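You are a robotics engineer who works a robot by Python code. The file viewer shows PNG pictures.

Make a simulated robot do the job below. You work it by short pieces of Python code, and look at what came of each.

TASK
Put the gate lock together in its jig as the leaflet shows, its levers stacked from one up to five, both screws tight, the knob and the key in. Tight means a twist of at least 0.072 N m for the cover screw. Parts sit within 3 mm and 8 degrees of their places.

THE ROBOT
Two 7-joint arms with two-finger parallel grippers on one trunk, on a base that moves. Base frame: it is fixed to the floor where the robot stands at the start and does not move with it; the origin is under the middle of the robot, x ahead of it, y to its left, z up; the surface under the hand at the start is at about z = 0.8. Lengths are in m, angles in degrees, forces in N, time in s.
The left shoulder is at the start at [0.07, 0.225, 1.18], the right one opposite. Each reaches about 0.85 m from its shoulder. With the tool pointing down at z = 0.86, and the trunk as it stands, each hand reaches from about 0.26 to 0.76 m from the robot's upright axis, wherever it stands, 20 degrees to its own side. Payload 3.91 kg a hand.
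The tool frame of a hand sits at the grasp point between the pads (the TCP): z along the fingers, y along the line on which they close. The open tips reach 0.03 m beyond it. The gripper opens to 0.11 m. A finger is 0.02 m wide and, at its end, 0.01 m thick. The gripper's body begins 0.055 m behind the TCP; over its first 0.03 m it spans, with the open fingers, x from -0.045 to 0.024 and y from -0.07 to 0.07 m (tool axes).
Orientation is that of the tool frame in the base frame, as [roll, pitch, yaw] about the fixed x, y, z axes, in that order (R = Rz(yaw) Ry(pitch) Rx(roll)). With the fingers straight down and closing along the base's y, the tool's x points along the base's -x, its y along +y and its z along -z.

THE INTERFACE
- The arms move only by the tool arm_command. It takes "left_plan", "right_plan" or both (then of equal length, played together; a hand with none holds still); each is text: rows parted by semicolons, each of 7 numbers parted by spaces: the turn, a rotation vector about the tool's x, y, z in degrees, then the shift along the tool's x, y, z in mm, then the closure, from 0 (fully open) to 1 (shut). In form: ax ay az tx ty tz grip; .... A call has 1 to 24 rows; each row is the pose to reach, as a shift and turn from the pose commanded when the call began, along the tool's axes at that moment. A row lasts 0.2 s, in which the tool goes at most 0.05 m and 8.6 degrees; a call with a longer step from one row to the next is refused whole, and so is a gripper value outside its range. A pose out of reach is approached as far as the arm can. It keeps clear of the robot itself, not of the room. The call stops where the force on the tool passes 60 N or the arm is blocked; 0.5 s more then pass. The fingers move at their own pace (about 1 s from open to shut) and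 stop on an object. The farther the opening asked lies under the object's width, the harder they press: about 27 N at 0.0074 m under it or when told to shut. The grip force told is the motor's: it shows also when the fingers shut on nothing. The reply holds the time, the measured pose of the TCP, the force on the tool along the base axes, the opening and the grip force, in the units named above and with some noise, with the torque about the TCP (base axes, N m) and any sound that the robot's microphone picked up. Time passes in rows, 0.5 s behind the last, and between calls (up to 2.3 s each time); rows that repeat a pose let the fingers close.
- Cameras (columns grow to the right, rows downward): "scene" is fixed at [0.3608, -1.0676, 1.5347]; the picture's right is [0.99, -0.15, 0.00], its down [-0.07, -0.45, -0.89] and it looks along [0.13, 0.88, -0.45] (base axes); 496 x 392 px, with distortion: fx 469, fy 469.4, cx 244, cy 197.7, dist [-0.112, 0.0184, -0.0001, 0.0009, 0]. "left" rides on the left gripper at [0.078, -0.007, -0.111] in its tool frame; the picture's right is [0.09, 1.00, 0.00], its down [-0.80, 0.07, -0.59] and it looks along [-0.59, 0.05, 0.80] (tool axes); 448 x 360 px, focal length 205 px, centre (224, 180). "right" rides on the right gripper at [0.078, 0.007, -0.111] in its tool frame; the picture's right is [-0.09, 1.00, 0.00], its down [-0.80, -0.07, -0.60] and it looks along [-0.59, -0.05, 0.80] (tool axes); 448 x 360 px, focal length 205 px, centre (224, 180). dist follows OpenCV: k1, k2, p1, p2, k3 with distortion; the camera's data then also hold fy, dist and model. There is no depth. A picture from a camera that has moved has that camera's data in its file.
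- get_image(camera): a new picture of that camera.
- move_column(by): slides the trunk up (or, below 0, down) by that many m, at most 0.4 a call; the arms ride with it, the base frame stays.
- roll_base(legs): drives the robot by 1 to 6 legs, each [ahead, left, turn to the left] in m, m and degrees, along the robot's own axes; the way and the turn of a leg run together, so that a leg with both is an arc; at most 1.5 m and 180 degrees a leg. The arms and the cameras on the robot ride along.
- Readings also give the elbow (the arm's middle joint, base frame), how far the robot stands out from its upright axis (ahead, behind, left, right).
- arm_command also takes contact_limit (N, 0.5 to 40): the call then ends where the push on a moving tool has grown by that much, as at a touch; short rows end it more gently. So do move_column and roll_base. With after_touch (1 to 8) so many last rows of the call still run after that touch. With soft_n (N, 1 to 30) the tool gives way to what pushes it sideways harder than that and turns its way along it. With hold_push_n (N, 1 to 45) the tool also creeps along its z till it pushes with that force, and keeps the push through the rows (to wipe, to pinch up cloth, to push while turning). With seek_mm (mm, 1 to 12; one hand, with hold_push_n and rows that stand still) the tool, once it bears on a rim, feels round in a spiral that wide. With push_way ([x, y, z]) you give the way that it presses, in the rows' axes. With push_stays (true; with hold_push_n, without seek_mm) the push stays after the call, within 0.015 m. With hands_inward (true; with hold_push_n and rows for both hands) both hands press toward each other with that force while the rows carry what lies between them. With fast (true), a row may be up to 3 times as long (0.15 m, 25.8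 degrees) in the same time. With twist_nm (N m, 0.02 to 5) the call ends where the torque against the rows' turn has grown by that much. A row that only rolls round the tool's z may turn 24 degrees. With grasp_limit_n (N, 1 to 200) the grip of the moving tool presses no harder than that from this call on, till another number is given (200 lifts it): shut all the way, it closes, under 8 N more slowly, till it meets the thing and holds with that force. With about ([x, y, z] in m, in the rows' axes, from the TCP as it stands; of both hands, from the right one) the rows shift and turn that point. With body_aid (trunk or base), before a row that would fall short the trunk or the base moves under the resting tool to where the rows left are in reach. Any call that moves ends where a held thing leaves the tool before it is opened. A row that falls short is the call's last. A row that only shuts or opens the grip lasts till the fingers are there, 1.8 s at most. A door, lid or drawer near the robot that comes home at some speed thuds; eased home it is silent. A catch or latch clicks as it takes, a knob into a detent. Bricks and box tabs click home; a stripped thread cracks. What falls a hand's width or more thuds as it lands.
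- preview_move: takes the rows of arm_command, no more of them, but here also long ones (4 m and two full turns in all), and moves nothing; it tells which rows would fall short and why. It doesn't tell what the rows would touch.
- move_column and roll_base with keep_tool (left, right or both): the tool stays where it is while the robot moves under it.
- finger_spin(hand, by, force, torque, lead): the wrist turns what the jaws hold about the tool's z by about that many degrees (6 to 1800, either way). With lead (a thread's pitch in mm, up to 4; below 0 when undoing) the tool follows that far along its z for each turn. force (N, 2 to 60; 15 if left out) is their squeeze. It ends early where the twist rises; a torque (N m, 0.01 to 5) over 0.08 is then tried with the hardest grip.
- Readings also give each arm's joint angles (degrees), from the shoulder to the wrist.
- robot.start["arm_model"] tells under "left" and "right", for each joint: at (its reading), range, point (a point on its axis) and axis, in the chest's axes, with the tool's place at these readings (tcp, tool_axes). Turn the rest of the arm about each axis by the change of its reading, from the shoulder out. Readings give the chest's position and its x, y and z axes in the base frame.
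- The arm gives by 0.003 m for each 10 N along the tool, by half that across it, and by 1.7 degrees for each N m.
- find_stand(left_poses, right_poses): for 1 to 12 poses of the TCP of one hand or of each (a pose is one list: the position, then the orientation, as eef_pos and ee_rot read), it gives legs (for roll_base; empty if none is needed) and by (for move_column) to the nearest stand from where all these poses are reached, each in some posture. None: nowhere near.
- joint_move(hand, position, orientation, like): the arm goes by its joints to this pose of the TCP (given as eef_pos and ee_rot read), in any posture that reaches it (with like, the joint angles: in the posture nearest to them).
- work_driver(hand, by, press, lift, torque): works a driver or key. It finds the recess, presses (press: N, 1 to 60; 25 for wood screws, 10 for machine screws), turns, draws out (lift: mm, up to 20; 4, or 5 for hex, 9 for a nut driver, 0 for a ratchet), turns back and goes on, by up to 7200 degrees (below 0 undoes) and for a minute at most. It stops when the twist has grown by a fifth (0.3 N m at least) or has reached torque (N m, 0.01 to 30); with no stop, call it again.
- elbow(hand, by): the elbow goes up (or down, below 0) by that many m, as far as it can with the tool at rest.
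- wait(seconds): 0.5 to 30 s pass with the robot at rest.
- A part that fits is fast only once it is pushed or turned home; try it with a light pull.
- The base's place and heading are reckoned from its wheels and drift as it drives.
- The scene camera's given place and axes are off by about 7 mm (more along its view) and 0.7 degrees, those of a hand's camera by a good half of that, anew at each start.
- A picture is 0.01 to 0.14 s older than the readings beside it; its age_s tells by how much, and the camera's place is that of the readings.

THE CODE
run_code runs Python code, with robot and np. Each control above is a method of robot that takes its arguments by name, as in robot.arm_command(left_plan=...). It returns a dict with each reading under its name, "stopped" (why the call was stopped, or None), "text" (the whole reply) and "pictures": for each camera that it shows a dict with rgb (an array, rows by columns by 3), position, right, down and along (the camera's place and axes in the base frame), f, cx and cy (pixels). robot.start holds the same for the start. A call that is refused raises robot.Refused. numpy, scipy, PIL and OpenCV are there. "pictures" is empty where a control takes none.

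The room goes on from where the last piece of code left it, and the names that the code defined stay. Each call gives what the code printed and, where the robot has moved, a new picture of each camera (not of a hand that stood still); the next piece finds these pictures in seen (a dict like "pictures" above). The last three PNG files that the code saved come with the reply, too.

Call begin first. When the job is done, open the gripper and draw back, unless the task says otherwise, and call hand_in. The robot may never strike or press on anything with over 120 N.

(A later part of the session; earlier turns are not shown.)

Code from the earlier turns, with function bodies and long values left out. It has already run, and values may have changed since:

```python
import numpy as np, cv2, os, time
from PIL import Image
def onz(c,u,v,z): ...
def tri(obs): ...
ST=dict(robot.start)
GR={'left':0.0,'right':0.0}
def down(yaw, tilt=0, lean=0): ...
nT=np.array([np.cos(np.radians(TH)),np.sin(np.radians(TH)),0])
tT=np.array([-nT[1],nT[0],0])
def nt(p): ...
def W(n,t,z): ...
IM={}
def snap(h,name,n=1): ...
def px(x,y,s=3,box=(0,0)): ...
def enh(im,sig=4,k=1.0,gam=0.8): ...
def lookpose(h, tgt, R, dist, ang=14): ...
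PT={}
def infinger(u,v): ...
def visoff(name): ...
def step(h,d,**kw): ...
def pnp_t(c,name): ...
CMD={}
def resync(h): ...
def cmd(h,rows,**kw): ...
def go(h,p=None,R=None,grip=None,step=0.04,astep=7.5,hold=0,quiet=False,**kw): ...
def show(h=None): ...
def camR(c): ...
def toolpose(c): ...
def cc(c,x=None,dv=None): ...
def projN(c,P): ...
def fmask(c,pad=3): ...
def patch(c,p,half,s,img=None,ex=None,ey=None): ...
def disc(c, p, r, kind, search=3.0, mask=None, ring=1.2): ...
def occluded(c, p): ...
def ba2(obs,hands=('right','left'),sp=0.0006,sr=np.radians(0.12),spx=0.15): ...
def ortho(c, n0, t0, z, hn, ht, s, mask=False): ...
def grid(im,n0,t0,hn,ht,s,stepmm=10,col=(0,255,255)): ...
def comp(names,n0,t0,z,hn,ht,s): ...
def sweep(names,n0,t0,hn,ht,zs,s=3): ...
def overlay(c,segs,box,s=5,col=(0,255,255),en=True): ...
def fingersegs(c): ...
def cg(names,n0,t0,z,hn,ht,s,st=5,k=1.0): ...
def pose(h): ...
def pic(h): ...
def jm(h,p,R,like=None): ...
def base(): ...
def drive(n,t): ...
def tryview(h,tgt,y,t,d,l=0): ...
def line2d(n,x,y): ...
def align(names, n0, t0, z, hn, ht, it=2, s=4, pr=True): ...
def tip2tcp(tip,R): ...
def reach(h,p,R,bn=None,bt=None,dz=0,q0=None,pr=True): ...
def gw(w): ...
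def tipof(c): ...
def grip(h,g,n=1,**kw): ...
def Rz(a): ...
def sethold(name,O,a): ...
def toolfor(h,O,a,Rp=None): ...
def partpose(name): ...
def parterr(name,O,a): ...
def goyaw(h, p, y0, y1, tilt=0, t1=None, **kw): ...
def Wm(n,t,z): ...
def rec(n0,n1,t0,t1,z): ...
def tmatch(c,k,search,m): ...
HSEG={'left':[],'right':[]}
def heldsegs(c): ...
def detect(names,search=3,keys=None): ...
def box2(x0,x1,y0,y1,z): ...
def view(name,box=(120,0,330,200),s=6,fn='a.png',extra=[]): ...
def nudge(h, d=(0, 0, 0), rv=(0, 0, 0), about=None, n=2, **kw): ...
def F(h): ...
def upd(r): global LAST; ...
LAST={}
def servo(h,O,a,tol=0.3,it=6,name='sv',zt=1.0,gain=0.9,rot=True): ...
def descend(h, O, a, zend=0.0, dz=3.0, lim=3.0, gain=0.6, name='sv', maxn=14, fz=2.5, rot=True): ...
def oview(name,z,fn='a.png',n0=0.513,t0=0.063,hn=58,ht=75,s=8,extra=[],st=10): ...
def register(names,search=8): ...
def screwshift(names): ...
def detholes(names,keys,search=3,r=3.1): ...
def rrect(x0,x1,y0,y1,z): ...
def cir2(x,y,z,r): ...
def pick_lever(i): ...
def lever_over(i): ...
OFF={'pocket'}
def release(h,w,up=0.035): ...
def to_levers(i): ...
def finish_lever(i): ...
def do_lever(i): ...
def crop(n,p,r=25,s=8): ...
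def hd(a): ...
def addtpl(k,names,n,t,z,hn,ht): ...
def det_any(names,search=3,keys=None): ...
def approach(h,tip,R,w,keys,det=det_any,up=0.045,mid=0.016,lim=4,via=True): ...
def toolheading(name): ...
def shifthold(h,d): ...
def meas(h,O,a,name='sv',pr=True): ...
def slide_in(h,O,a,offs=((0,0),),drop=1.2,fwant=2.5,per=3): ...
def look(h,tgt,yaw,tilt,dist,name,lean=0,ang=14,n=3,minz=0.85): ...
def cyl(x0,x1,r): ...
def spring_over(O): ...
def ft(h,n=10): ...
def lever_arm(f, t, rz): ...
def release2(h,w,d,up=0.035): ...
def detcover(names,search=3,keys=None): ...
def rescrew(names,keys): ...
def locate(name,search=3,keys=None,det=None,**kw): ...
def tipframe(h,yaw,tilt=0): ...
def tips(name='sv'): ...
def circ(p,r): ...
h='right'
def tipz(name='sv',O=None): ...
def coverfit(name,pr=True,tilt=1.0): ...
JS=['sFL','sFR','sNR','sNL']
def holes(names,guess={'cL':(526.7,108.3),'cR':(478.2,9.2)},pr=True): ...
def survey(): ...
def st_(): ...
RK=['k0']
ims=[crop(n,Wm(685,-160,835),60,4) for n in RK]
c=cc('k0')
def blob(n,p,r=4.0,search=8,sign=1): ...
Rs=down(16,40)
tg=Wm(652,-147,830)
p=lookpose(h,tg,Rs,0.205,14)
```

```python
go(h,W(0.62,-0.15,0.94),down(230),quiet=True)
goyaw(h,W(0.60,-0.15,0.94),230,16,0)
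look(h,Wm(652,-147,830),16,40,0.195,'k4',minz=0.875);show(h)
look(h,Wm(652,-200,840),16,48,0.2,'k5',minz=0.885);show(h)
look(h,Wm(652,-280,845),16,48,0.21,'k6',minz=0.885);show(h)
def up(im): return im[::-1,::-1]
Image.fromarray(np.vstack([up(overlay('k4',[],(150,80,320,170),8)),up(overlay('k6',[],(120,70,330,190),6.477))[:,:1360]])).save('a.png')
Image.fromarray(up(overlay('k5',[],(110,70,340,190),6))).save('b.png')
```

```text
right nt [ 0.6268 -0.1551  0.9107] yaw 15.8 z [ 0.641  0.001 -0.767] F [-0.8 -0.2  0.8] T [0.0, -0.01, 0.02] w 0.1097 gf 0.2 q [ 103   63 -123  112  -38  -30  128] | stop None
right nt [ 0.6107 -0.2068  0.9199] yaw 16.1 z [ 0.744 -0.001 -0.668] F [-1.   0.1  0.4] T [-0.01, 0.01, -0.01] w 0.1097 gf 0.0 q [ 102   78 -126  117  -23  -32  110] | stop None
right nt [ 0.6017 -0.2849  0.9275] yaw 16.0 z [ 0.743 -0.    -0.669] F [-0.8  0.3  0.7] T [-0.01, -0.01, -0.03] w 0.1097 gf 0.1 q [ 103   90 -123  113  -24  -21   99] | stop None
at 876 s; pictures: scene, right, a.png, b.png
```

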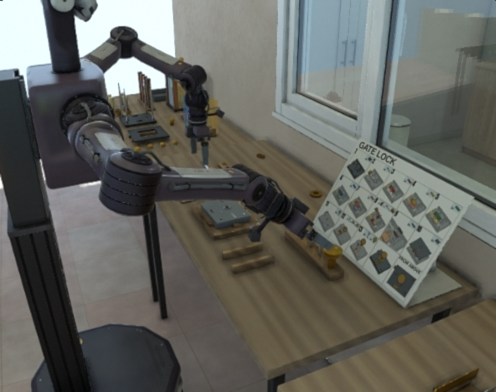

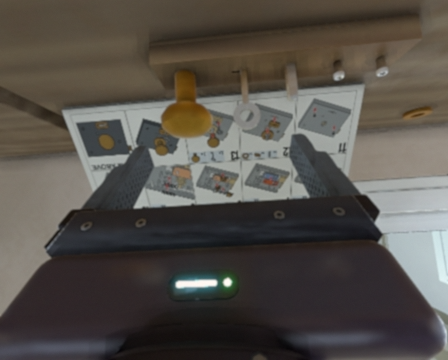

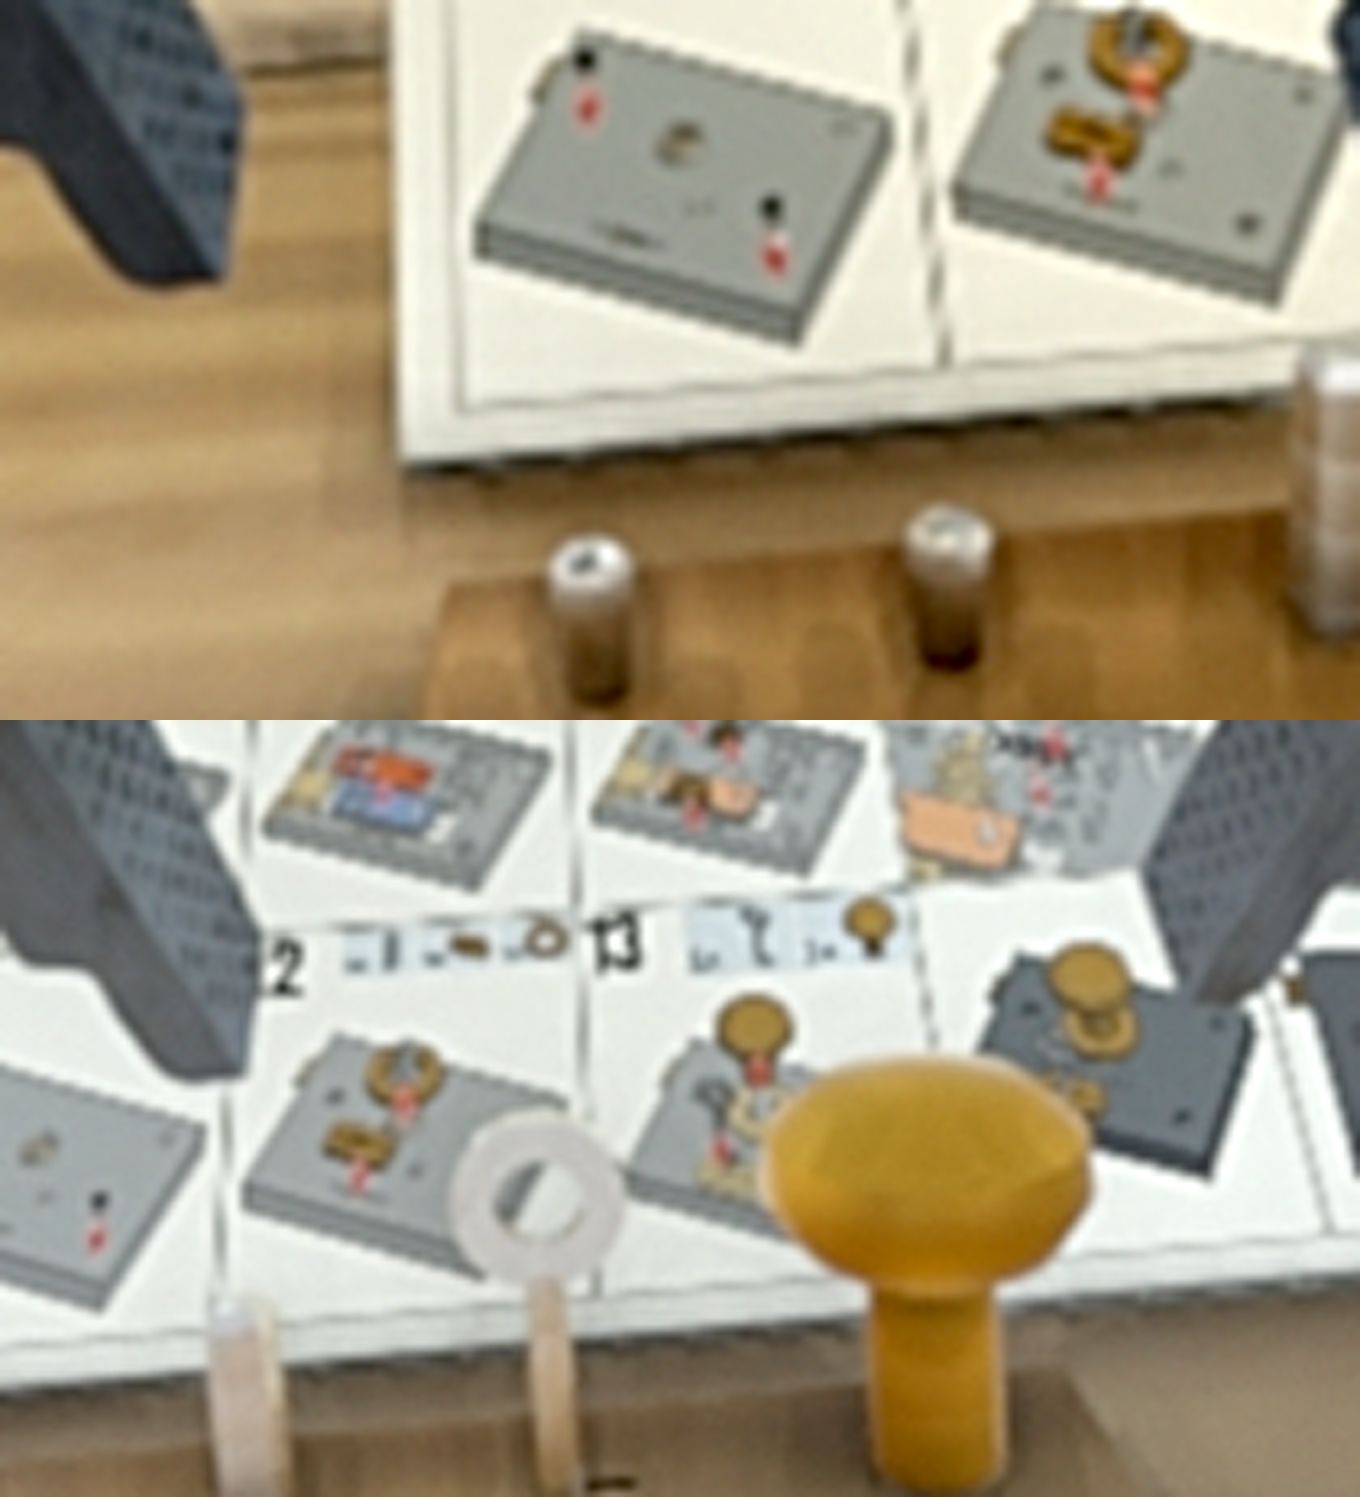

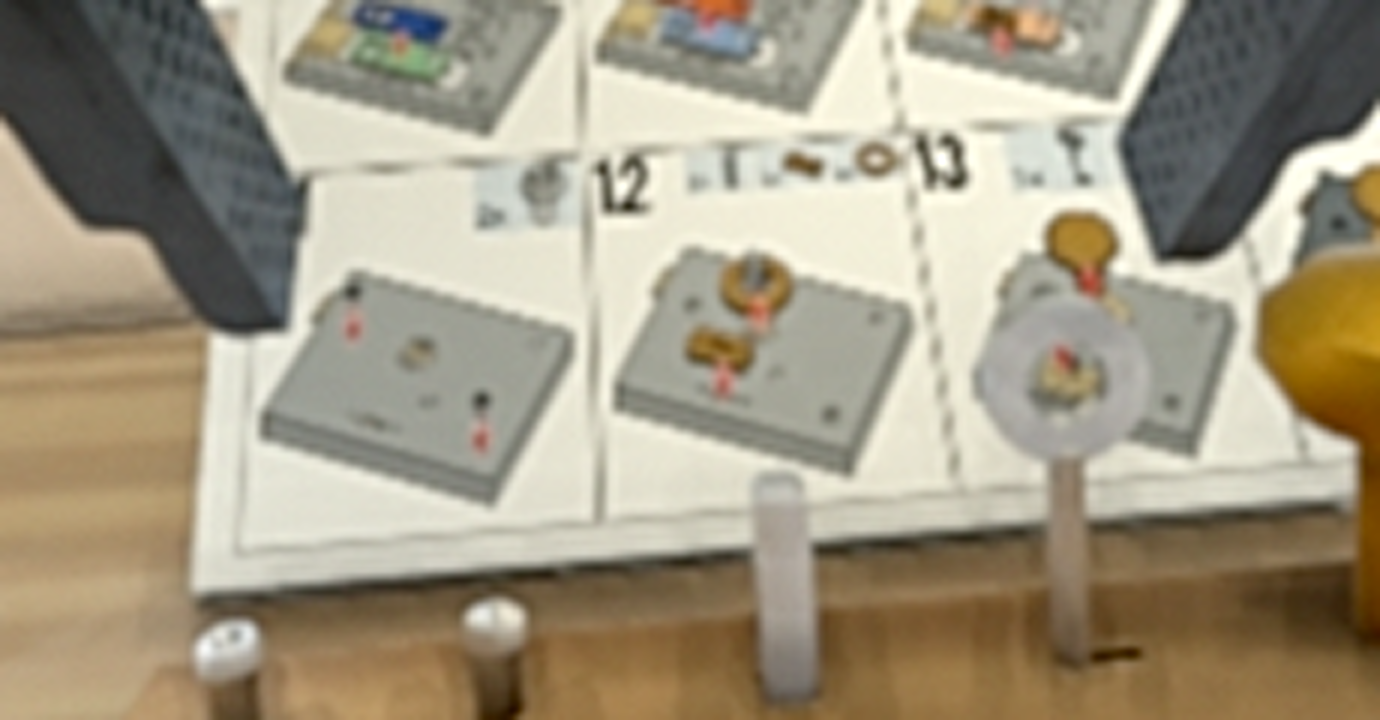

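```python
def vortho(name,n0,t0,z0,ht,hz,s):
    c=cc(name);X,Y=np.meshgrid((np.arange(int(2*ht*s))/s-ht)/1000,(np.arange(int(2*hz*s))/s-hz)/1000)
    uv=projN(c,Wm(n0,t0,z0)-X[...,None]*tT-Y[...,None]*np.array([0,0,1.])).astype(np.float32)
    im=cv2.remap(c['rgb'],uv[...,0],uv[...,1],cv2.INTER_CUBIC)
    return np.array(grid(enh(im,0.8*s,0.8),z0/1000,t0/1000,hz,ht,s,5))
Image.fromarray(vortho('k4',653,-149,826,35,20,18)).save('a.png')
Image.fromarray(vortho('k6',653,-270,850,85,50,8)).save('b.png')
ims=[crop(n,PT[k]-[0,0,0.005],14,14)[::-1,::-1] for k in('w1','w2') for n in('k4','k5','k6')]
Image.fromarray(np.vstack([np.hstack(ims[:3]),np.hstack(ims[3:])])).save('c.png')
```

```text
at 876 s; pictures: a.png, b.png, c.png
```

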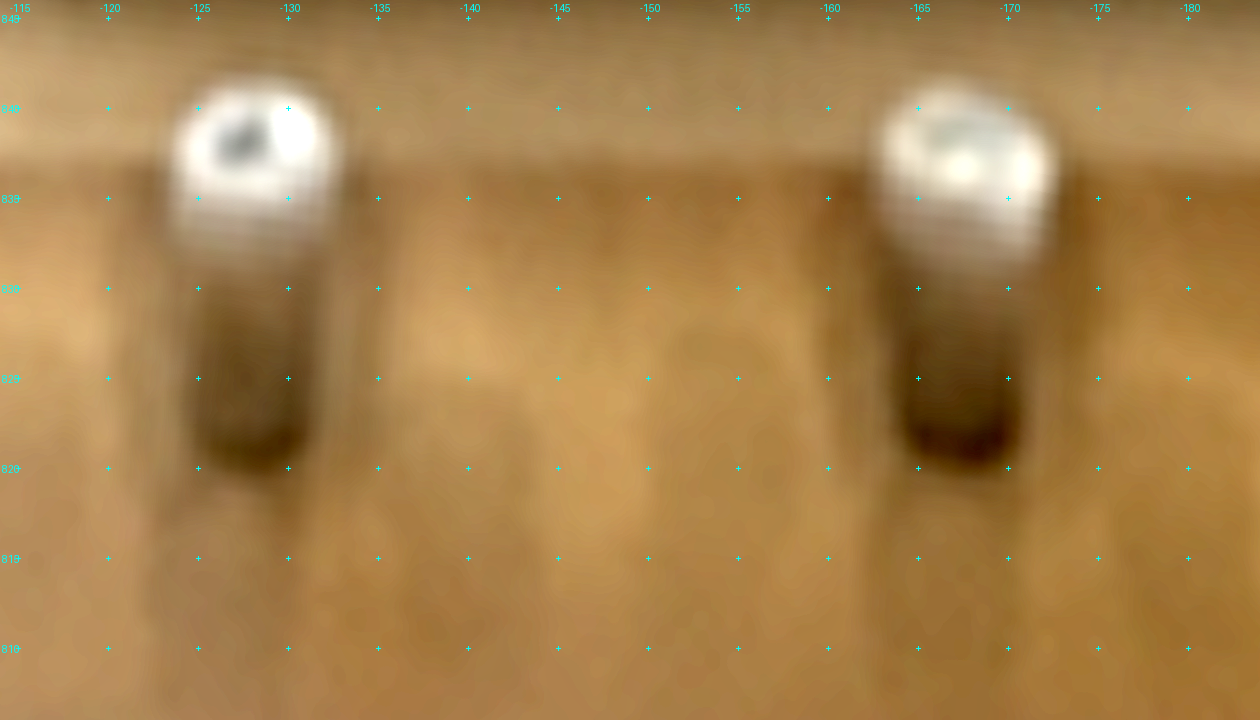

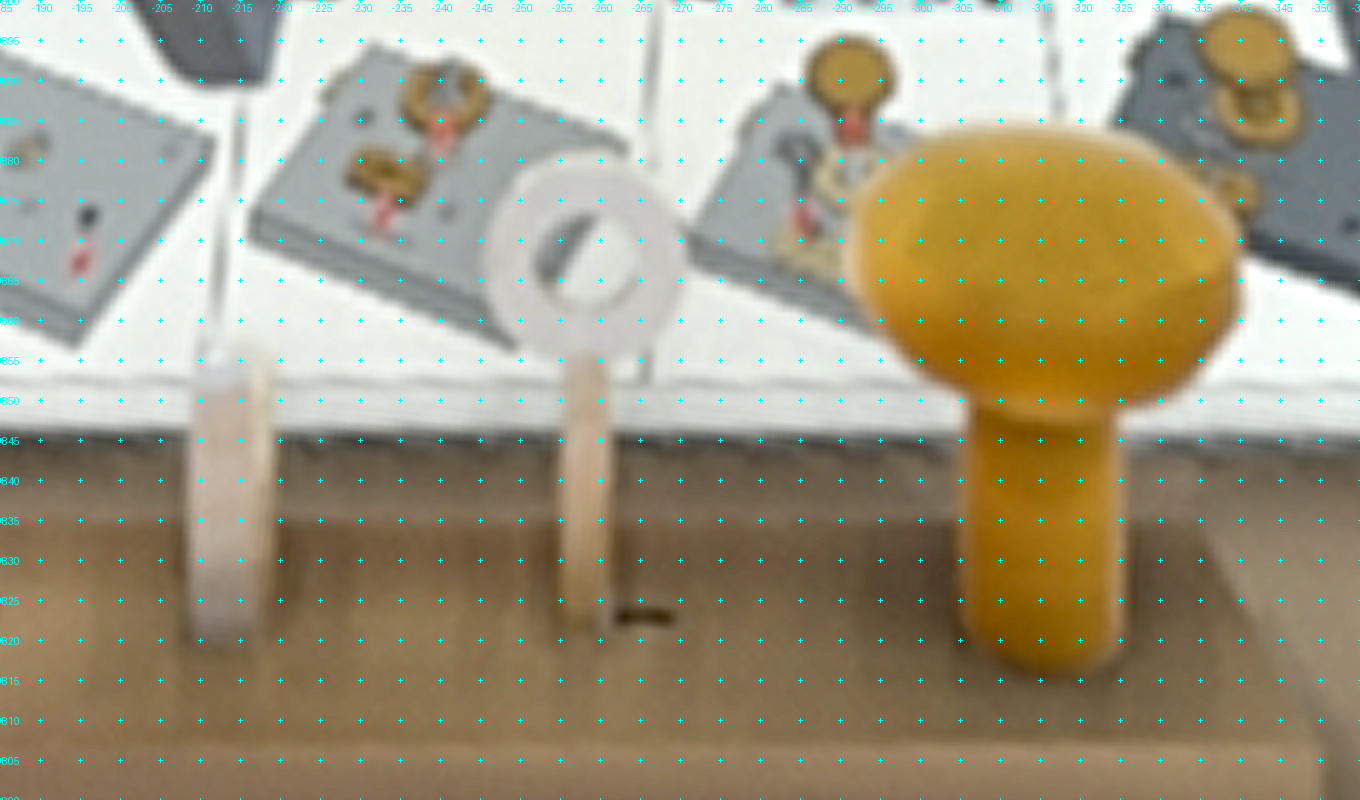

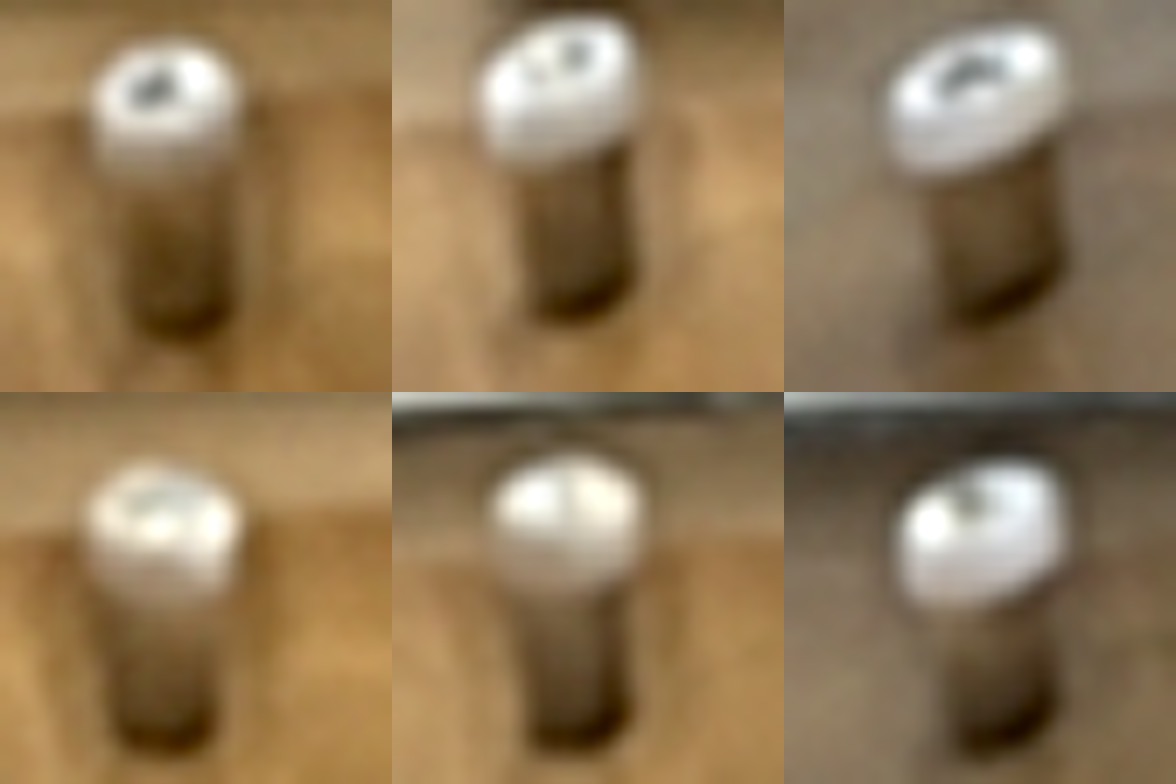

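```python
go(h,W(0.60,-0.17,0.94),down(16),quiet=True)
goyaw(h,W(0.63,-0.13,0.92),16,196,0);show(h)
R=down(196);S1=Wm(653,-128.5,837.5)
go(h,tip2tcp(S1+[0,0,0.03],R),R,grip=gw(0.022),quiet=True)
go(h,tip2tcp(S1+[0,0,0.012],R),R,hold=2,step=0.01);snap(h,'p1',3)
def head(name,p,r=4.2,pr=True):
    c=cc(name);n_,t_,z_=nt(p)*1000;s=8;im=ortho(name,n_/1000,t_/1000,z_/1000,9,9,s).astype(np.float32)
    b=im[...,2];bg=np.median(b);m=(b>bg+0.45*(b.max()-bg)).astype(np.uint8)
    k,lab,st,ce=cv2.connectedComponentsWithStats(m);i=1+np.argmax(st[1:,4])
    hull=cv2.convexHull(np.argwhere(lab==i)[:,::-1].astype(np.int32));M=cv2.moments(hull)
    q=p-tT*(M['m10']/M['m00']/s-9)/1000-nT*(M['m01']/M['m00']/s-9)/1000
    if pr: print('head',(nt(q)*1000).round(1),'dia %.1f'%(2*np.sqrt(M['m00']/np.pi)/s))
    return q
q=head('p1',S1);print((nt(tipof('p1'))*1000).round(1))
c=cc('p1');Image.fromarray(overlay(c,[circ(q,4.2),circ(q-[0,0,0.0035],4.2)],(170,90,270,170),10)).save('a.png')
```

```text
right nt [ 0.6301 -0.1302  0.9197] yaw 196.0 z [ 0.     0.005 -1.   ] F [ 0.4  0.6 -0.9] T [0.03, 0.0, -0.03] w 0.1097 gf 0.0 q [ 109   33 -128   80  -66   20  -45] | stop None
right nt [ 0.6539 -0.1286  0.8804] yaw 196.1 z [-0.002  0.002 -1.   ] F [0.2 0.1 0.3] T [0.0, -0.03, 0.02] w 0.0217 gf 0.1 q [ 101   29 -125   70  -65   19  -49] | stop None
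head [ 655.2 -127.8  837.5] dia 8.5
[ 654.2 -127.   851.3]
at 886 s; pictures: scene, right, a.png
```

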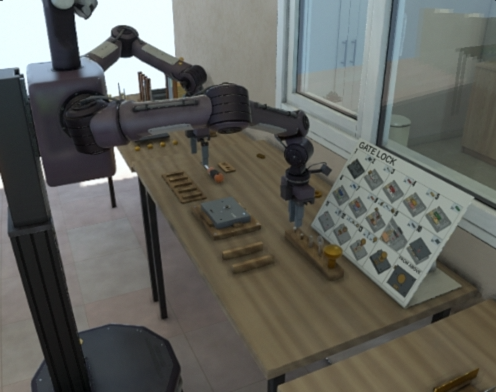

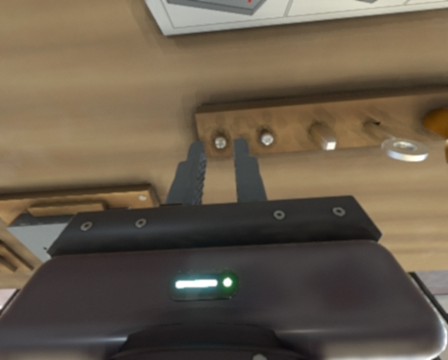

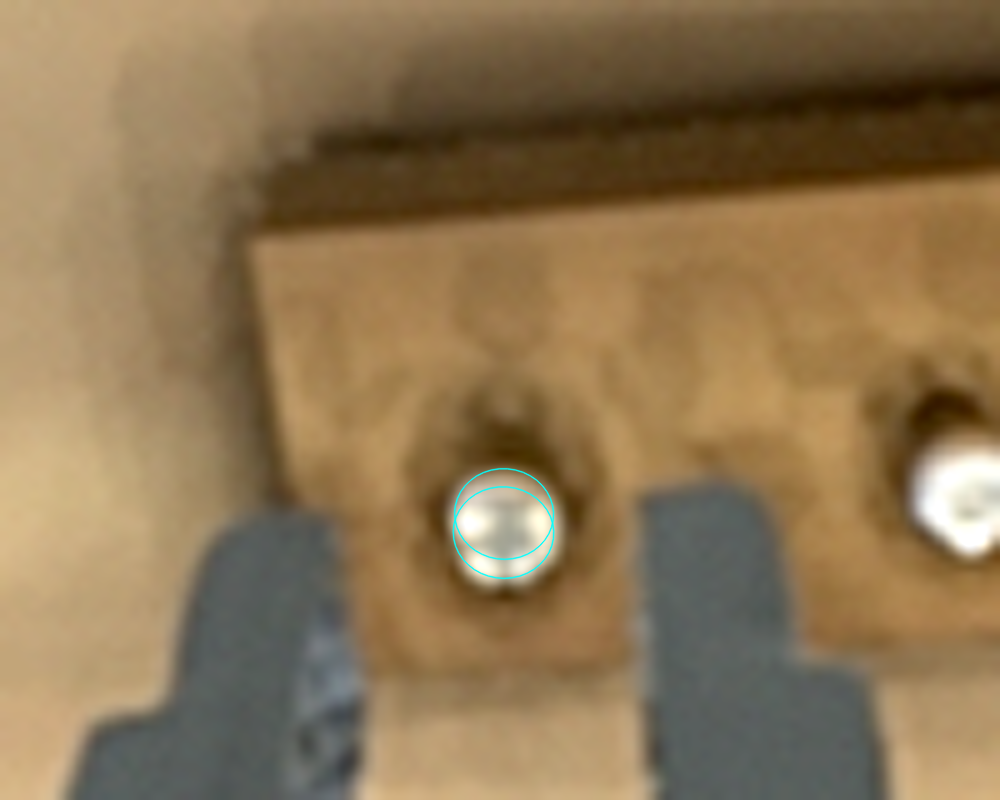

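```python
def tohead(p,zt,it=5):
    for j in range(it):
        snap(h,'p1',2);q=head('p1',p,pr=False);c=cc('p1');e=q-tipof(c);e[2]=zt/1000-tipof(c)[2]
        print(' err',(nt(e)*1000).round(1),F(h))
        if j and np.abs(nt(e)).max()<0.0006: break
        r=nudge(h,e*(1 if j==0 else 0.8),contact_limit=4,step=0.006,n=3)
        if r['stopped']: print(r['stopped']);break
    return q
grip(h,gw(0.016),2)
q=tohead(Wm(654.5,-127.8,836.5),835.7)
grip(h,1.0,3,grasp_limit_n=14)
snap(h,'p2',3)
for i in range(3):
    r=nudge(h,Wm(0,0,2),n=3);print(F(h),ST['right_grip_width'])
    if F(h)[2]<-3: break
snap(h,'p3',3)
Image.fromarray(np.hstack([overlay(n,[],(185,115,255,185),9) for n in['p2','p3']])).save('a.png')
```

```text
right nt [ 0.6539 -0.1285  0.8803] yaw 196.1 z [-0.002  0.002 -1.   ] F [-0.9 -0.1  0. ] T [-0.04, 0.0, 0.03] w 0.0159 gf 0.0 q [ 101   29 -125   69  -65   19  -49] | stop None
 err [  0.7  -0.8 -15.5] [-0.2 -0.1  0.2]
 err [1.1 0.2 0.4] [ 0.4  0.  -0.4]
 err [-0. -1. -1.] [-0.  -0.2  0.3]
 err [-1.6 -0.2  0. ] [-0.   0.5  0.3]
 err [-0.8  1.   1.2] [ 0.3 -0.1  0.1]
right nt [ 0.6543 -0.128   0.8651] yaw 196.2 z [ 0.005 -0.007 -1.   ] F [-0.  -0.1  0.3] T [0.01, -0.01, 0.01] w 0.0082 gf 19.9 q [  99   29 -125   69  -64   18  -49] | stop None
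[-0.  -0.1 -0. ] 0.0082
[0.3 0.3 0.2] 0.0082
[ 1.   0.2 -0.2] 0.0082
at 895 s; pictures: scene, right, a.png
```

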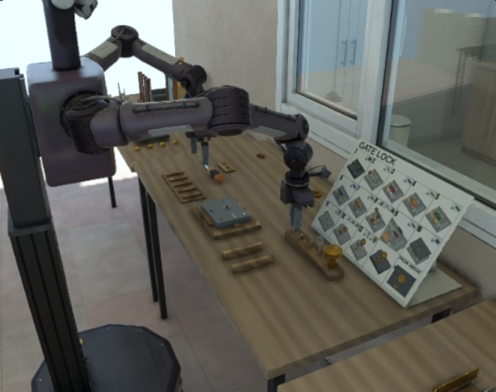

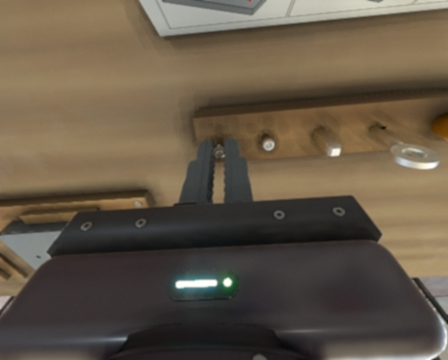

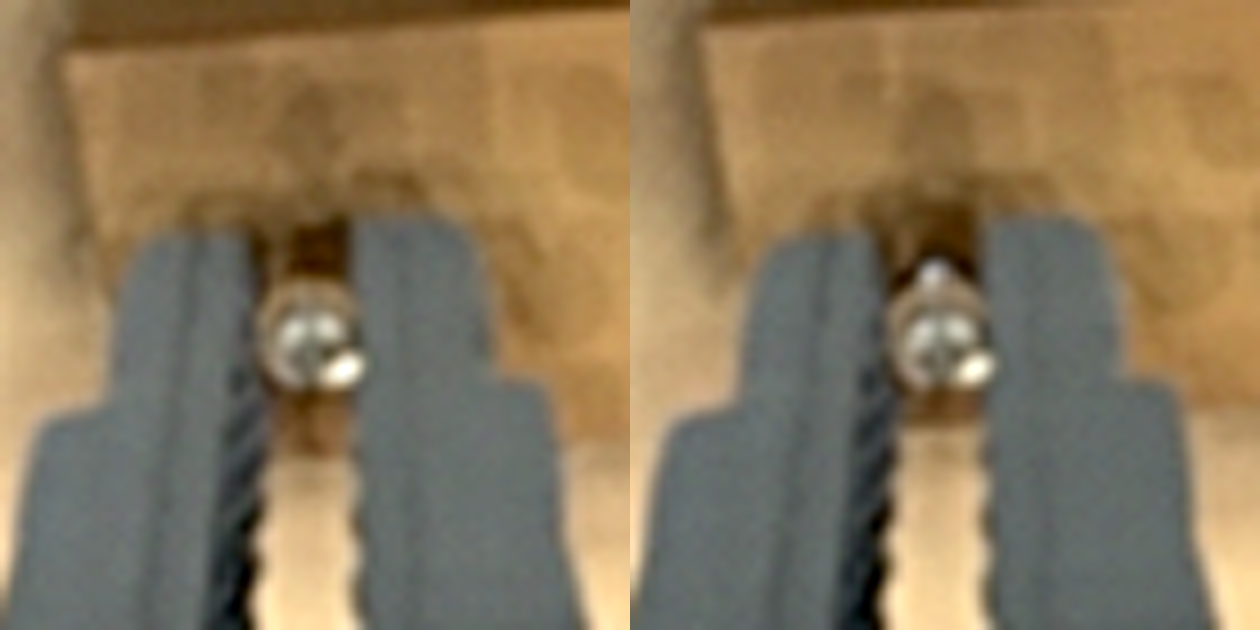

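```python
nudge(h,Wm(0,0,12),n=2,step=0.004,contact_limit=4)
R=down(196);HL=Wm(524.8,108.15,838.7)
go(h,CMD[h][0]+[0,0,0.025],R,quiet=True)
go(h,tip2tcp(HL+[0,0,0.04],R),R,quiet=True,step=0.03)
go(h,tip2tcp(HL+[0,0,0.022],R),R,hold=2,step=0.01)
Rl=down(286,50);pl=Wm(525,200,882);b=reach('left',pl,Rl);b=reach('left',pl,Rl,q0=[79,57,-86,111,-53,17]);show('left')
```

```text
right nt [0.5255 0.1084 0.8907] yaw 196.0 z [ 0.002  0.003 -1.   ] F [ 0.5 -0.  -0.4] T [0.01, 0.0, 0.01] w 0.0082 gf 20.5 q [ 101   11 -114   92  -68   10   -9] | stop None
   left err 0 margin 39 [ 62.  55. -81. 102. -45.  19.  44.]
   left err 0 margin 39 [ 61.  55. -80. 102. -45.  19.  43.]
left nt [0.5395 0.3592 0.92  ] yaw 196.0 z [-0.002 -0.002 -1.   ] F [-0.1  0.5  1. ] T [0.03, 0.03, -0.02] w 0.1101 gf 0.1 q [ 115   45 -128  105  -67   12  -34] | stop None
at 900 s; pictures: scene, right
```

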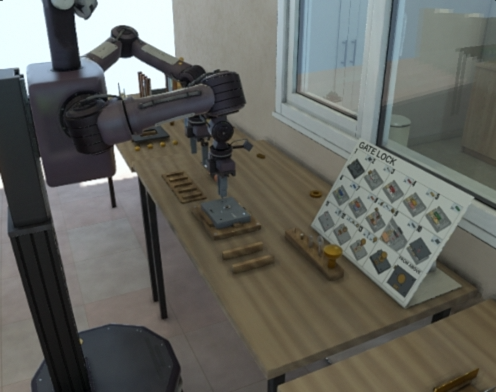

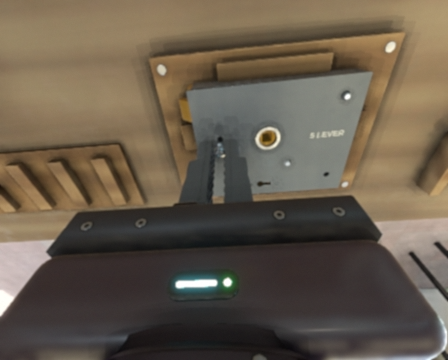

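```python
goyaw('left',W(0.525,0.33,0.93),196,286,0)
go('left',Wm(525,260,900),Rl,quiet=True)
go('left',pl,Rl,hold=2,step=0.02,contact_limit=6)
snap('left','l1',4);locate('l1',5,JS)
snap(h,'sv',3);locate('sv',4)
tp=tipof('sv');print((nt(tp)*1000).round(1))
c=cc('l1');u,v=projN(c,tp).round().astype(int)
im1=overlay(c,[circ(HL,2.4),[tp],[tp,tp-[0,0,0.02]]],(u-25,v-30,u+25,v+20),12)[::-1,::-1]
im2=overlay(c,[],(u-25,v-30,u+25,v+20),12)[::-1,::-1]
Image.fromarray(np.hstack([im1,im2])).save('a.png')
Image.fromarray(overlay('sv',[circ(HL,2.4),[tp],[tp,tp-[0,0,0.02]]],(195,115,245,170),12)).save('b.png')
```

```text
left nt [0.5248 0.1995 0.8818] yaw 286.0 z [ 0.005 -0.771 -0.637] F [ 1.1 -0.  -0.1] T [0.0, 0.03, -0.01] w 0.1101 gf 0.0 q [  82   55 -109  104  -27   23   52] | stop None
locate sFL:0.1 sNL:0.1 dv [-0.1 -0.1  0.6] [-0.01  0.01  0.01]
locate sFL:0.2 sFR:0.3 sNR:0.5 dv [-0.5 -0.   0.2] [-0.01 -0.   -0.05]
[524.2 108.7 861.8]
at 908 s; pictures: scene, left, a.png, b.png
```

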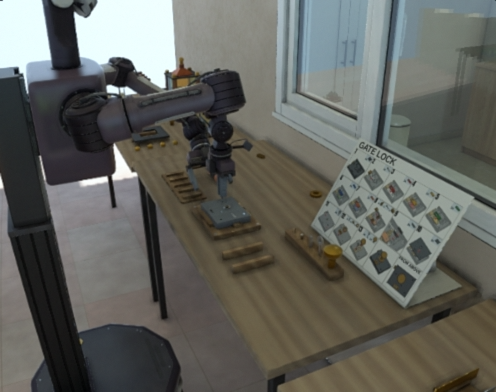

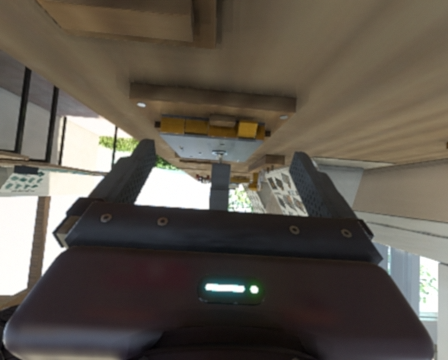

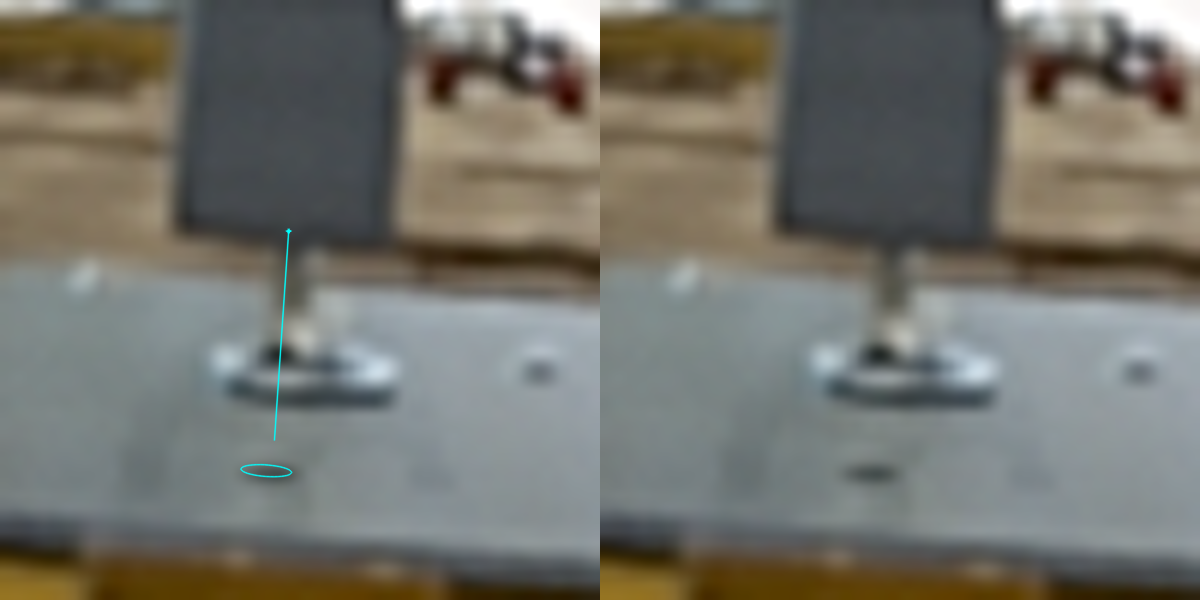

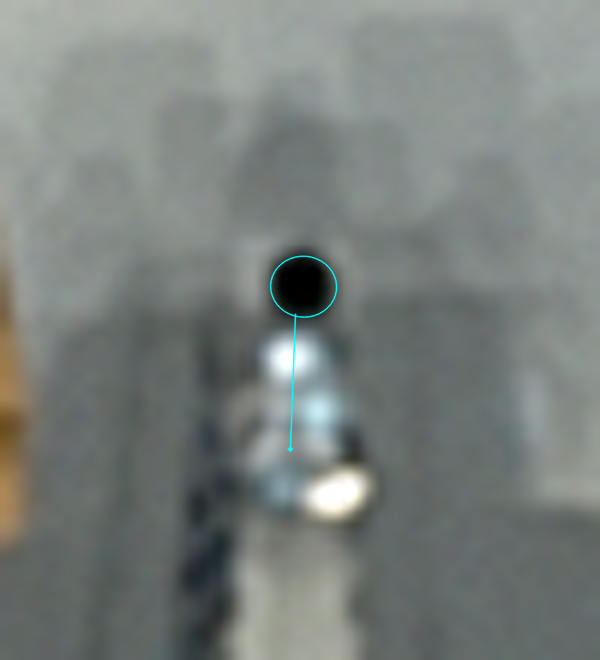

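```python
def vpatch(name,p,hn,hz,s=16):
    c=cc(name);X,Y=np.meshgrid((np.arange(int(2*hn*s))/s-hn)/1000,(np.arange(int(2*hz*s))/s-hz)/1000)
    uv=projN(c,p+X[...,None]*nT-Y[...,None]*np.array([0,0,1.])).astype(np.float32)
    return uv
def shank(dz=0,fn='a.png',dn=18):
    nudge(h,Wm(dn,0,dz),n=4);snap('left','lb',6)
    nudge(h,Wm(-dn,0,0),n=4);snap('left','l1',6);locate('l1',5,JS,pr=False);snap(h,'sv',3);locate('sv',4,pr=False)
    tp=tipof('sv');uv=vpatch('l1',tp-[0,0,0.005],12,12)
    a=cv2.remap(IM['l1']['rgb'],uv[...,0],uv[...,1],cv2.INTER_CUBIC).astype(np.float32);b=cv2.remap(IM['lb']['rgb'],uv[...,0],uv[...,1],cv2.INTER_CUBIC).astype(np.float32)
    d=np.linalg.norm(a-b,axis=2);d=np.clip(d*3,0,255)
    im=np.hstack([a,b,np.dstack([d]*3)]).astype(np.uint8).copy()
    for k in range(3):
        for z in range(0,16,5): cv2.line(im,(k*384+150,112+z*16),(k*384+160,112+z*16),(0,255,255),1)
        cv2.line(im,(k*384+192,0),(k*384+192,384),(0,255,255),1)
    Image.fromarray(im).save(fn);print('tip',(nt(tp)*1000).round(1),'axis',nt(cc('sv')['M'][:,2]).round(3))
shank(10,'a.png')
shank(-17,'b.png')
```

```text
tip [522.6 108.8 871.6] axis [ 0.001  0.003 -1.   ]
tip [523.6 109.6 855.2] axis [ 0.001  0.002 -1.   ]
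at 912 s; pictures: scene, right, a.png, b.png
```

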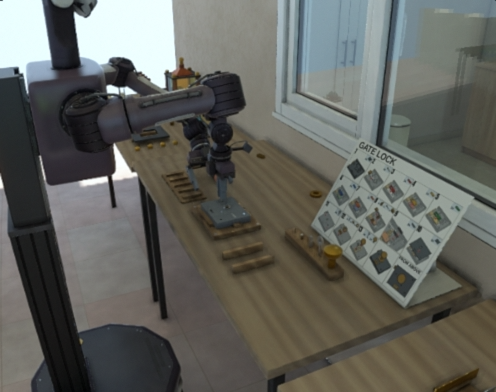

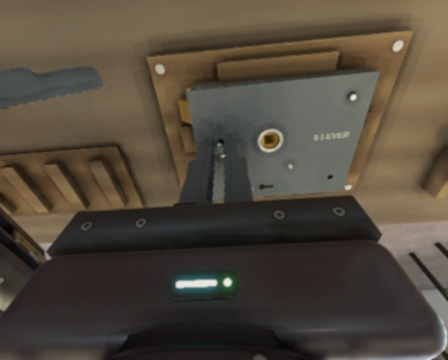

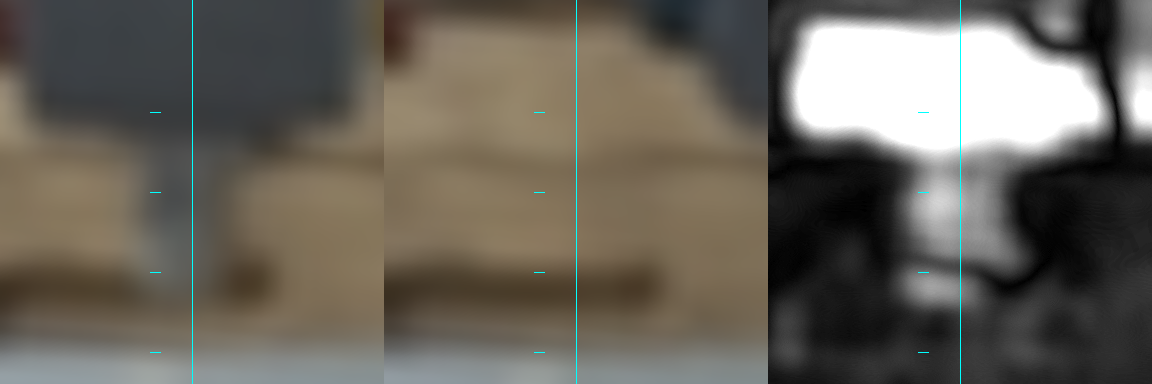

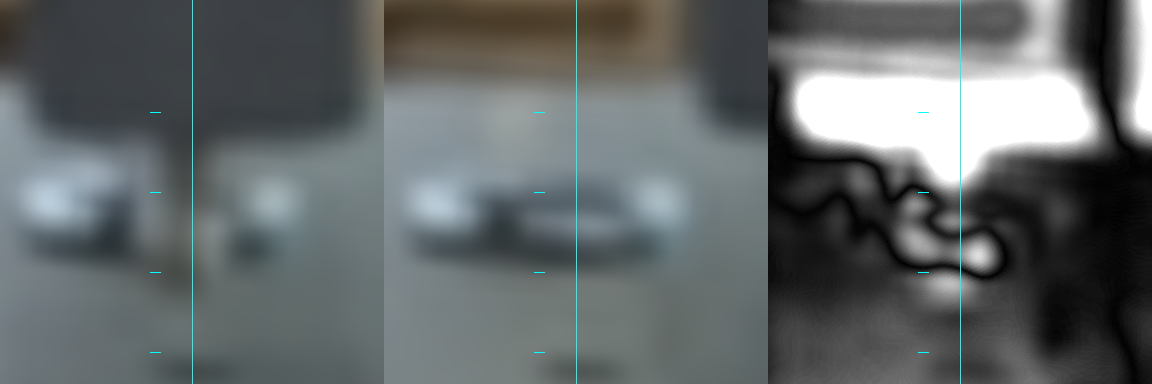

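```python
tp=tipof('sv');sethold('sv',tp+Wm(-0.5,0,-11.7),0);HSEG[h]=[]
OS=Wm(524.6,108.2,835.7)
for i in range(4):
    en=meas(h,OS,0)
    if np.abs(en[:2]).max()<0.3: break
    nudge(h,Wm(en[0]*0.7,en[1]*0.7,0),n=4)
en=descend(h,OS,0,zend=-3,dz=1.0,lim=2.5,gain=0.5,fz=1.8,rot=False,maxn=14)
def side(fn='a.png',O=None):
    snap('left','l1',4);locate('l1',5,JS,pr=False);uv=vpatch('l1',O if O is not None else HL+[0,0,0.005],16,14)
    a=cv2.remap(IM['l1']['rgb'],uv[...,0],uv[...,1],cv2.INTER_CUBIC);a=enh(a,12,0.7)
    b=overlay('sv',[],(195,125,245,175),9)[:448]
    Image.fromarray(np.hstack([a,b])).save(fn)
side()
```

```text
held at [-0.5  0.  41.7]
 left 7.8 err [ 1.46 -1.37] rot [-0.  0. -0.] F [-0.1 -0.3 -0.1] T [-0.02  0.01  0.  ] 
 left 8.2 err [ 0.43 -0.43] rot [-0.1  0.   0. ] F [ 0.4 -0.1 -0.3] T [ 0.02  0.02 -0.02] 
 left 8.2 err [ 0.38 -0.43] rot [-0.1  0.   0. ] F [ 0.   0.3 -0.1] T [0.03 0.04 0.01] 
 left 8.3 err [-0.14  0.03] rot [-0.1 -0.   0. ] F [-0.2 -0.1 -0.2] T [-0.03 -0.03  0.02] 
 left 8.3 err [-0.13  0.04] rot [-0.09 -0.01  0.  ] F [-0.2 -0.1 -0.2] T [-0.03 -0.03  0.02] 
 left 7.2 err [-0.23  1.22] rot [-0.02  0.03  0.02] F [-0.2  0.2 -0.1] T [-0.01  0.02  0.  ] 
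 left 6.3 err [-0.2  0.5] rot [-0.07 -0.    0.  ] F [ 0.1 -0.1  0.1] T [-0.01  0.04  0.01] 
 left 5.2 err [0.21 0.35] rot [-0.08 -0.    0.02] F [ 0.3 -0.1 -0.3] T [-0.01 -0.02 -0.04] 
 left 4.1 err [-0.57 -0.23] rot [-0.04 -0.01  0.05] F [ 0.1 -0.1  0. ] T [0.03 0.02 0.02] 
 left 3.0 err [ 0.26 -0.2 ] rot [-0.11  0.    0.03] F [ 0.2 -0.5 -0.1] T [0.01 0.03 0.05] 
 left 1.9 err [-0.22  0.28] rot [-0.06  0.01 -0.03] F [0.1 0.5 0.2] T [-0.01  0.03 -0.02] 
 left 1.2 err [0.22 0.27] rot [-0.07 -0.08 -0.02] F [-0.2 -0.2  0.2] T [0.01 0.01 0.  ] 
 left 0.1 err [0.7  0.24] rot [-0.04  0.01 -0.01] F [ 0.4 -0.3  0.1] T [ 0.01  0.01 -0.02] 
 left -0.9 err [-0.06 -0.31] rot [-0.07  0.02 -0.03] F [-0.1  0.   0.3] T [ 0.01 -0.   -0.03] 
 left -2.0 err [-0.36  0.16] rot [ 0.01 -0.02 -0.02] F [-0.3  0.4 -0.4] T [0.01 0.04 0.02] 
 left -4.2 err [ 0.05 -0.46] rot [-0.05 -0.08 -0.02] F [ 0.   1.2 -0.5] T [0.05 0.02 0.03] stopped in row 3 (right hand): the force on the tool changed by as much as was asked; the commanded pose now lies on the row's line, as far along as the tool got
at 924 s; pictures: scene, right, a.png
```

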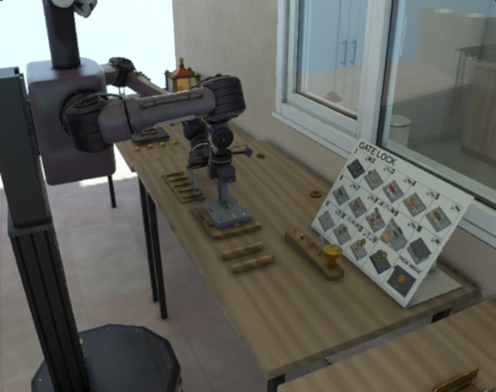

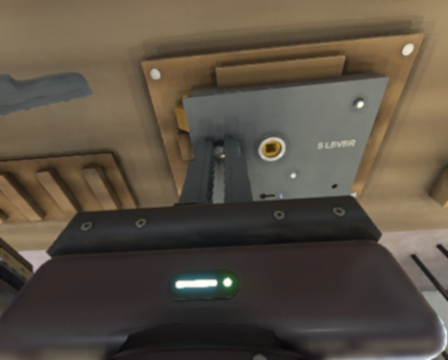

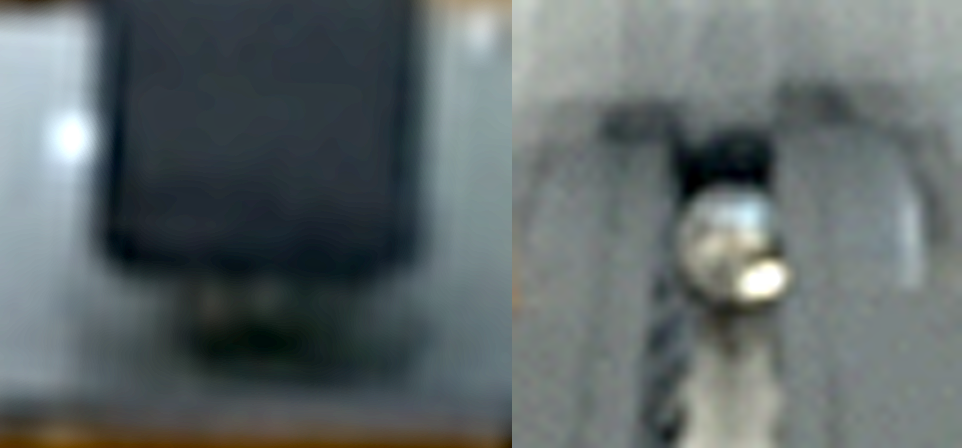

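```python
for i in range(8):
    en=meas(h,OS,0)
    if F(h)[2]>1.5: break
    nudge(h,Wm(0.4*en[0],0.4*en[1],-0.5),n=4)
print((nt(tipof('sv'))*1000).round(1));print(LAST['text'])
side()
```

```text
left -4.2 err [ 0.04 -0.46] rot [-0.  -0.1 -0. ] F [ 0.   1.2 -0.5] T [0.05 0.02 0.03] STOP
 left -4.2 err [ 0.03 -0.49] rot [-0.1 -0.1 -0. ] F [ 0.6  2.1 -1.1] T [ 0.02 -0.02 -0.01] 
 left -4.2 err [ 0.04 -0.54] rot [-0.  0.  0.] F [0.7 0.9 2.1] T [ 0.02 -0.02  0.  ] 
[525.1 108.7 843.2]
clock: 926.0
left_eef_pos: [0.4481, 0.3389, 0.8817]
left_ee_rot: [179.7, 50.4, 106.0]
left_wrist_force: [0.1, 0.0, 0.4]
left_mean force: [-0.24, -0.13, 0.13]
left_torque: [-0.01, 0.0, -0.03]
left_grip_width: 0.1101
left_grip_force: 0.0
left_joint angles: [82.2, 55.0, -109.4, 103.8, -27.4, 23.1, 52.2]
left_elbow: [0.1504, 0.647, 1.1827]
right_eef_pos: [0.4737, 0.2506, 0.8718]
right_ee_rot: [-179.9, 0.0, 16.0]
right_wrist_force: [0.5, 1.0, 2.4]
right_mean force: [0.39, 1.1, 2.07]
right_torque: [0.02, -0.01, 0.0]
right_grip_width: 0.0082
right_grip_force: 20.1
right_joint angles: [97.8, 10.5, -114.5, 90.6, -66.6, 7.3, -10.2]
right_elbow: [0.4563, -0.0156, 1.2462]
right joints allow a turn about the tool's z of: [190.0, -180.0]
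trunk travel left (down, up): [-0.708, 0.232]
robot x, y, heading: [0.0342, 0.1377, 15.8]
stands out: [0.561, 0.265, 0.536, 0.331]
chest position: [0.0325, 0.1368, 1.2154]
chest axes: [[0.9622, 0.2725, -0.0021], [-0.2725, 0.9622, -0.0006], [0.0018, 0.0012, 1.0]]
at 926 s; pictures: scene, a.png
```

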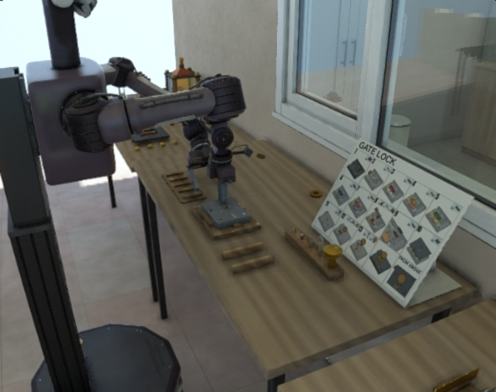

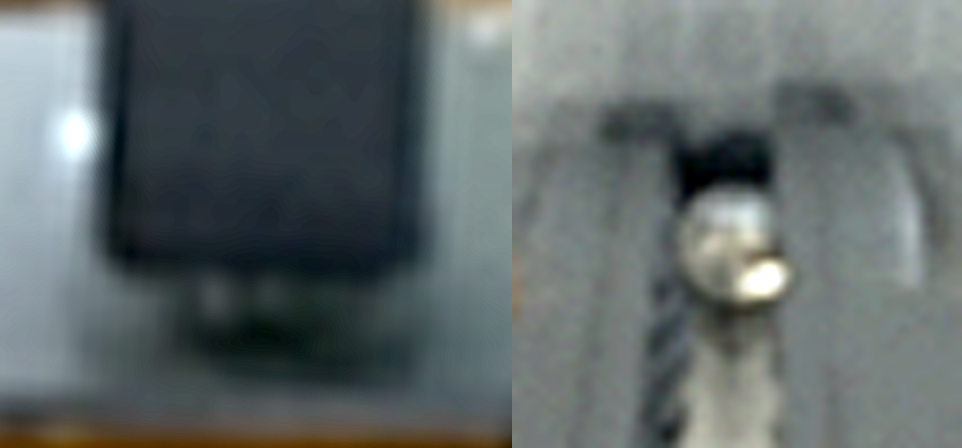

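```python
go('left',Wm(525,255,895),Rl,hold=1,quiet=True)
nudge(h,Wm(0,0,0.2),n=3);print(F(h))
r=upd(robot.finger_spin(hand='right',by=720,force=15,torque=0.06,lead=0.8));resync(h);GR[h]=gw(ST['right_grip_width'])
print(r['text'])
snap(h,'sv',3);locate('sv',4);print((nt(tipof('sv'))*1000).round(1));side()
```

```text
[0.6 2.4 2.7]
clock: 971.6
left_eef_pos: [0.4333, 0.392, 0.8963]
left_ee_rot: [179.6, 50.2, 106.0]
left_wrist_force: [0.8, -0.3, 0.1]
left_mean force: [-0.07, -0.13, 0.03]
left_torque: [-0.02, -0.02, 0.01]
left_grip_width: 0.1101
left_grip_force: 0.0
left_joint angles: [85.5, 62.5, -110.2, 104.0, -31.5, 29.2, 47.8]
left_elbow: [0.1141, 0.661, 1.1922]
right_eef_pos: [0.4739, 0.251, 0.8711]
right_ee_rot: [-179.8, -0.6, 15.1]
right_wrist_force: [-0.5, -0.8, -0.1]
right_mean force: [0.19, -0.04, -0.12]
right_torque: [0.03, 0.0, 0.0]
right_grip_width: 0.015
right_grip_force: 0.1
right_joint angles: [93.3, 12.5, -108.6, 90.2, -71.7, 2.7, -11.7]
right_elbow: [0.4557, -0.0239, 1.2212]
trunk travel left (down, up): [-0.708, 0.232]
robot x, y, heading: [0.0342, 0.1377, 15.8]
stands out: [0.559, 0.265, 0.557, 0.34]
chest position: [0.0326, 0.1372, 1.2123]
chest axes: [[0.9621, 0.2726, -0.0021], [-0.2726, 0.9621, -0.0007], [0.0019, 0.0012, 1.0]]
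fingers rolled: 720.0
strokes: 6
locate sFL:0.0 sFR:0.0 dv [-1.  -0.3 -0.2] [0.   0.   0.02]
[524.1 108.4 841.9]
at 972 s; pictures: scene, right, left, a.png
```

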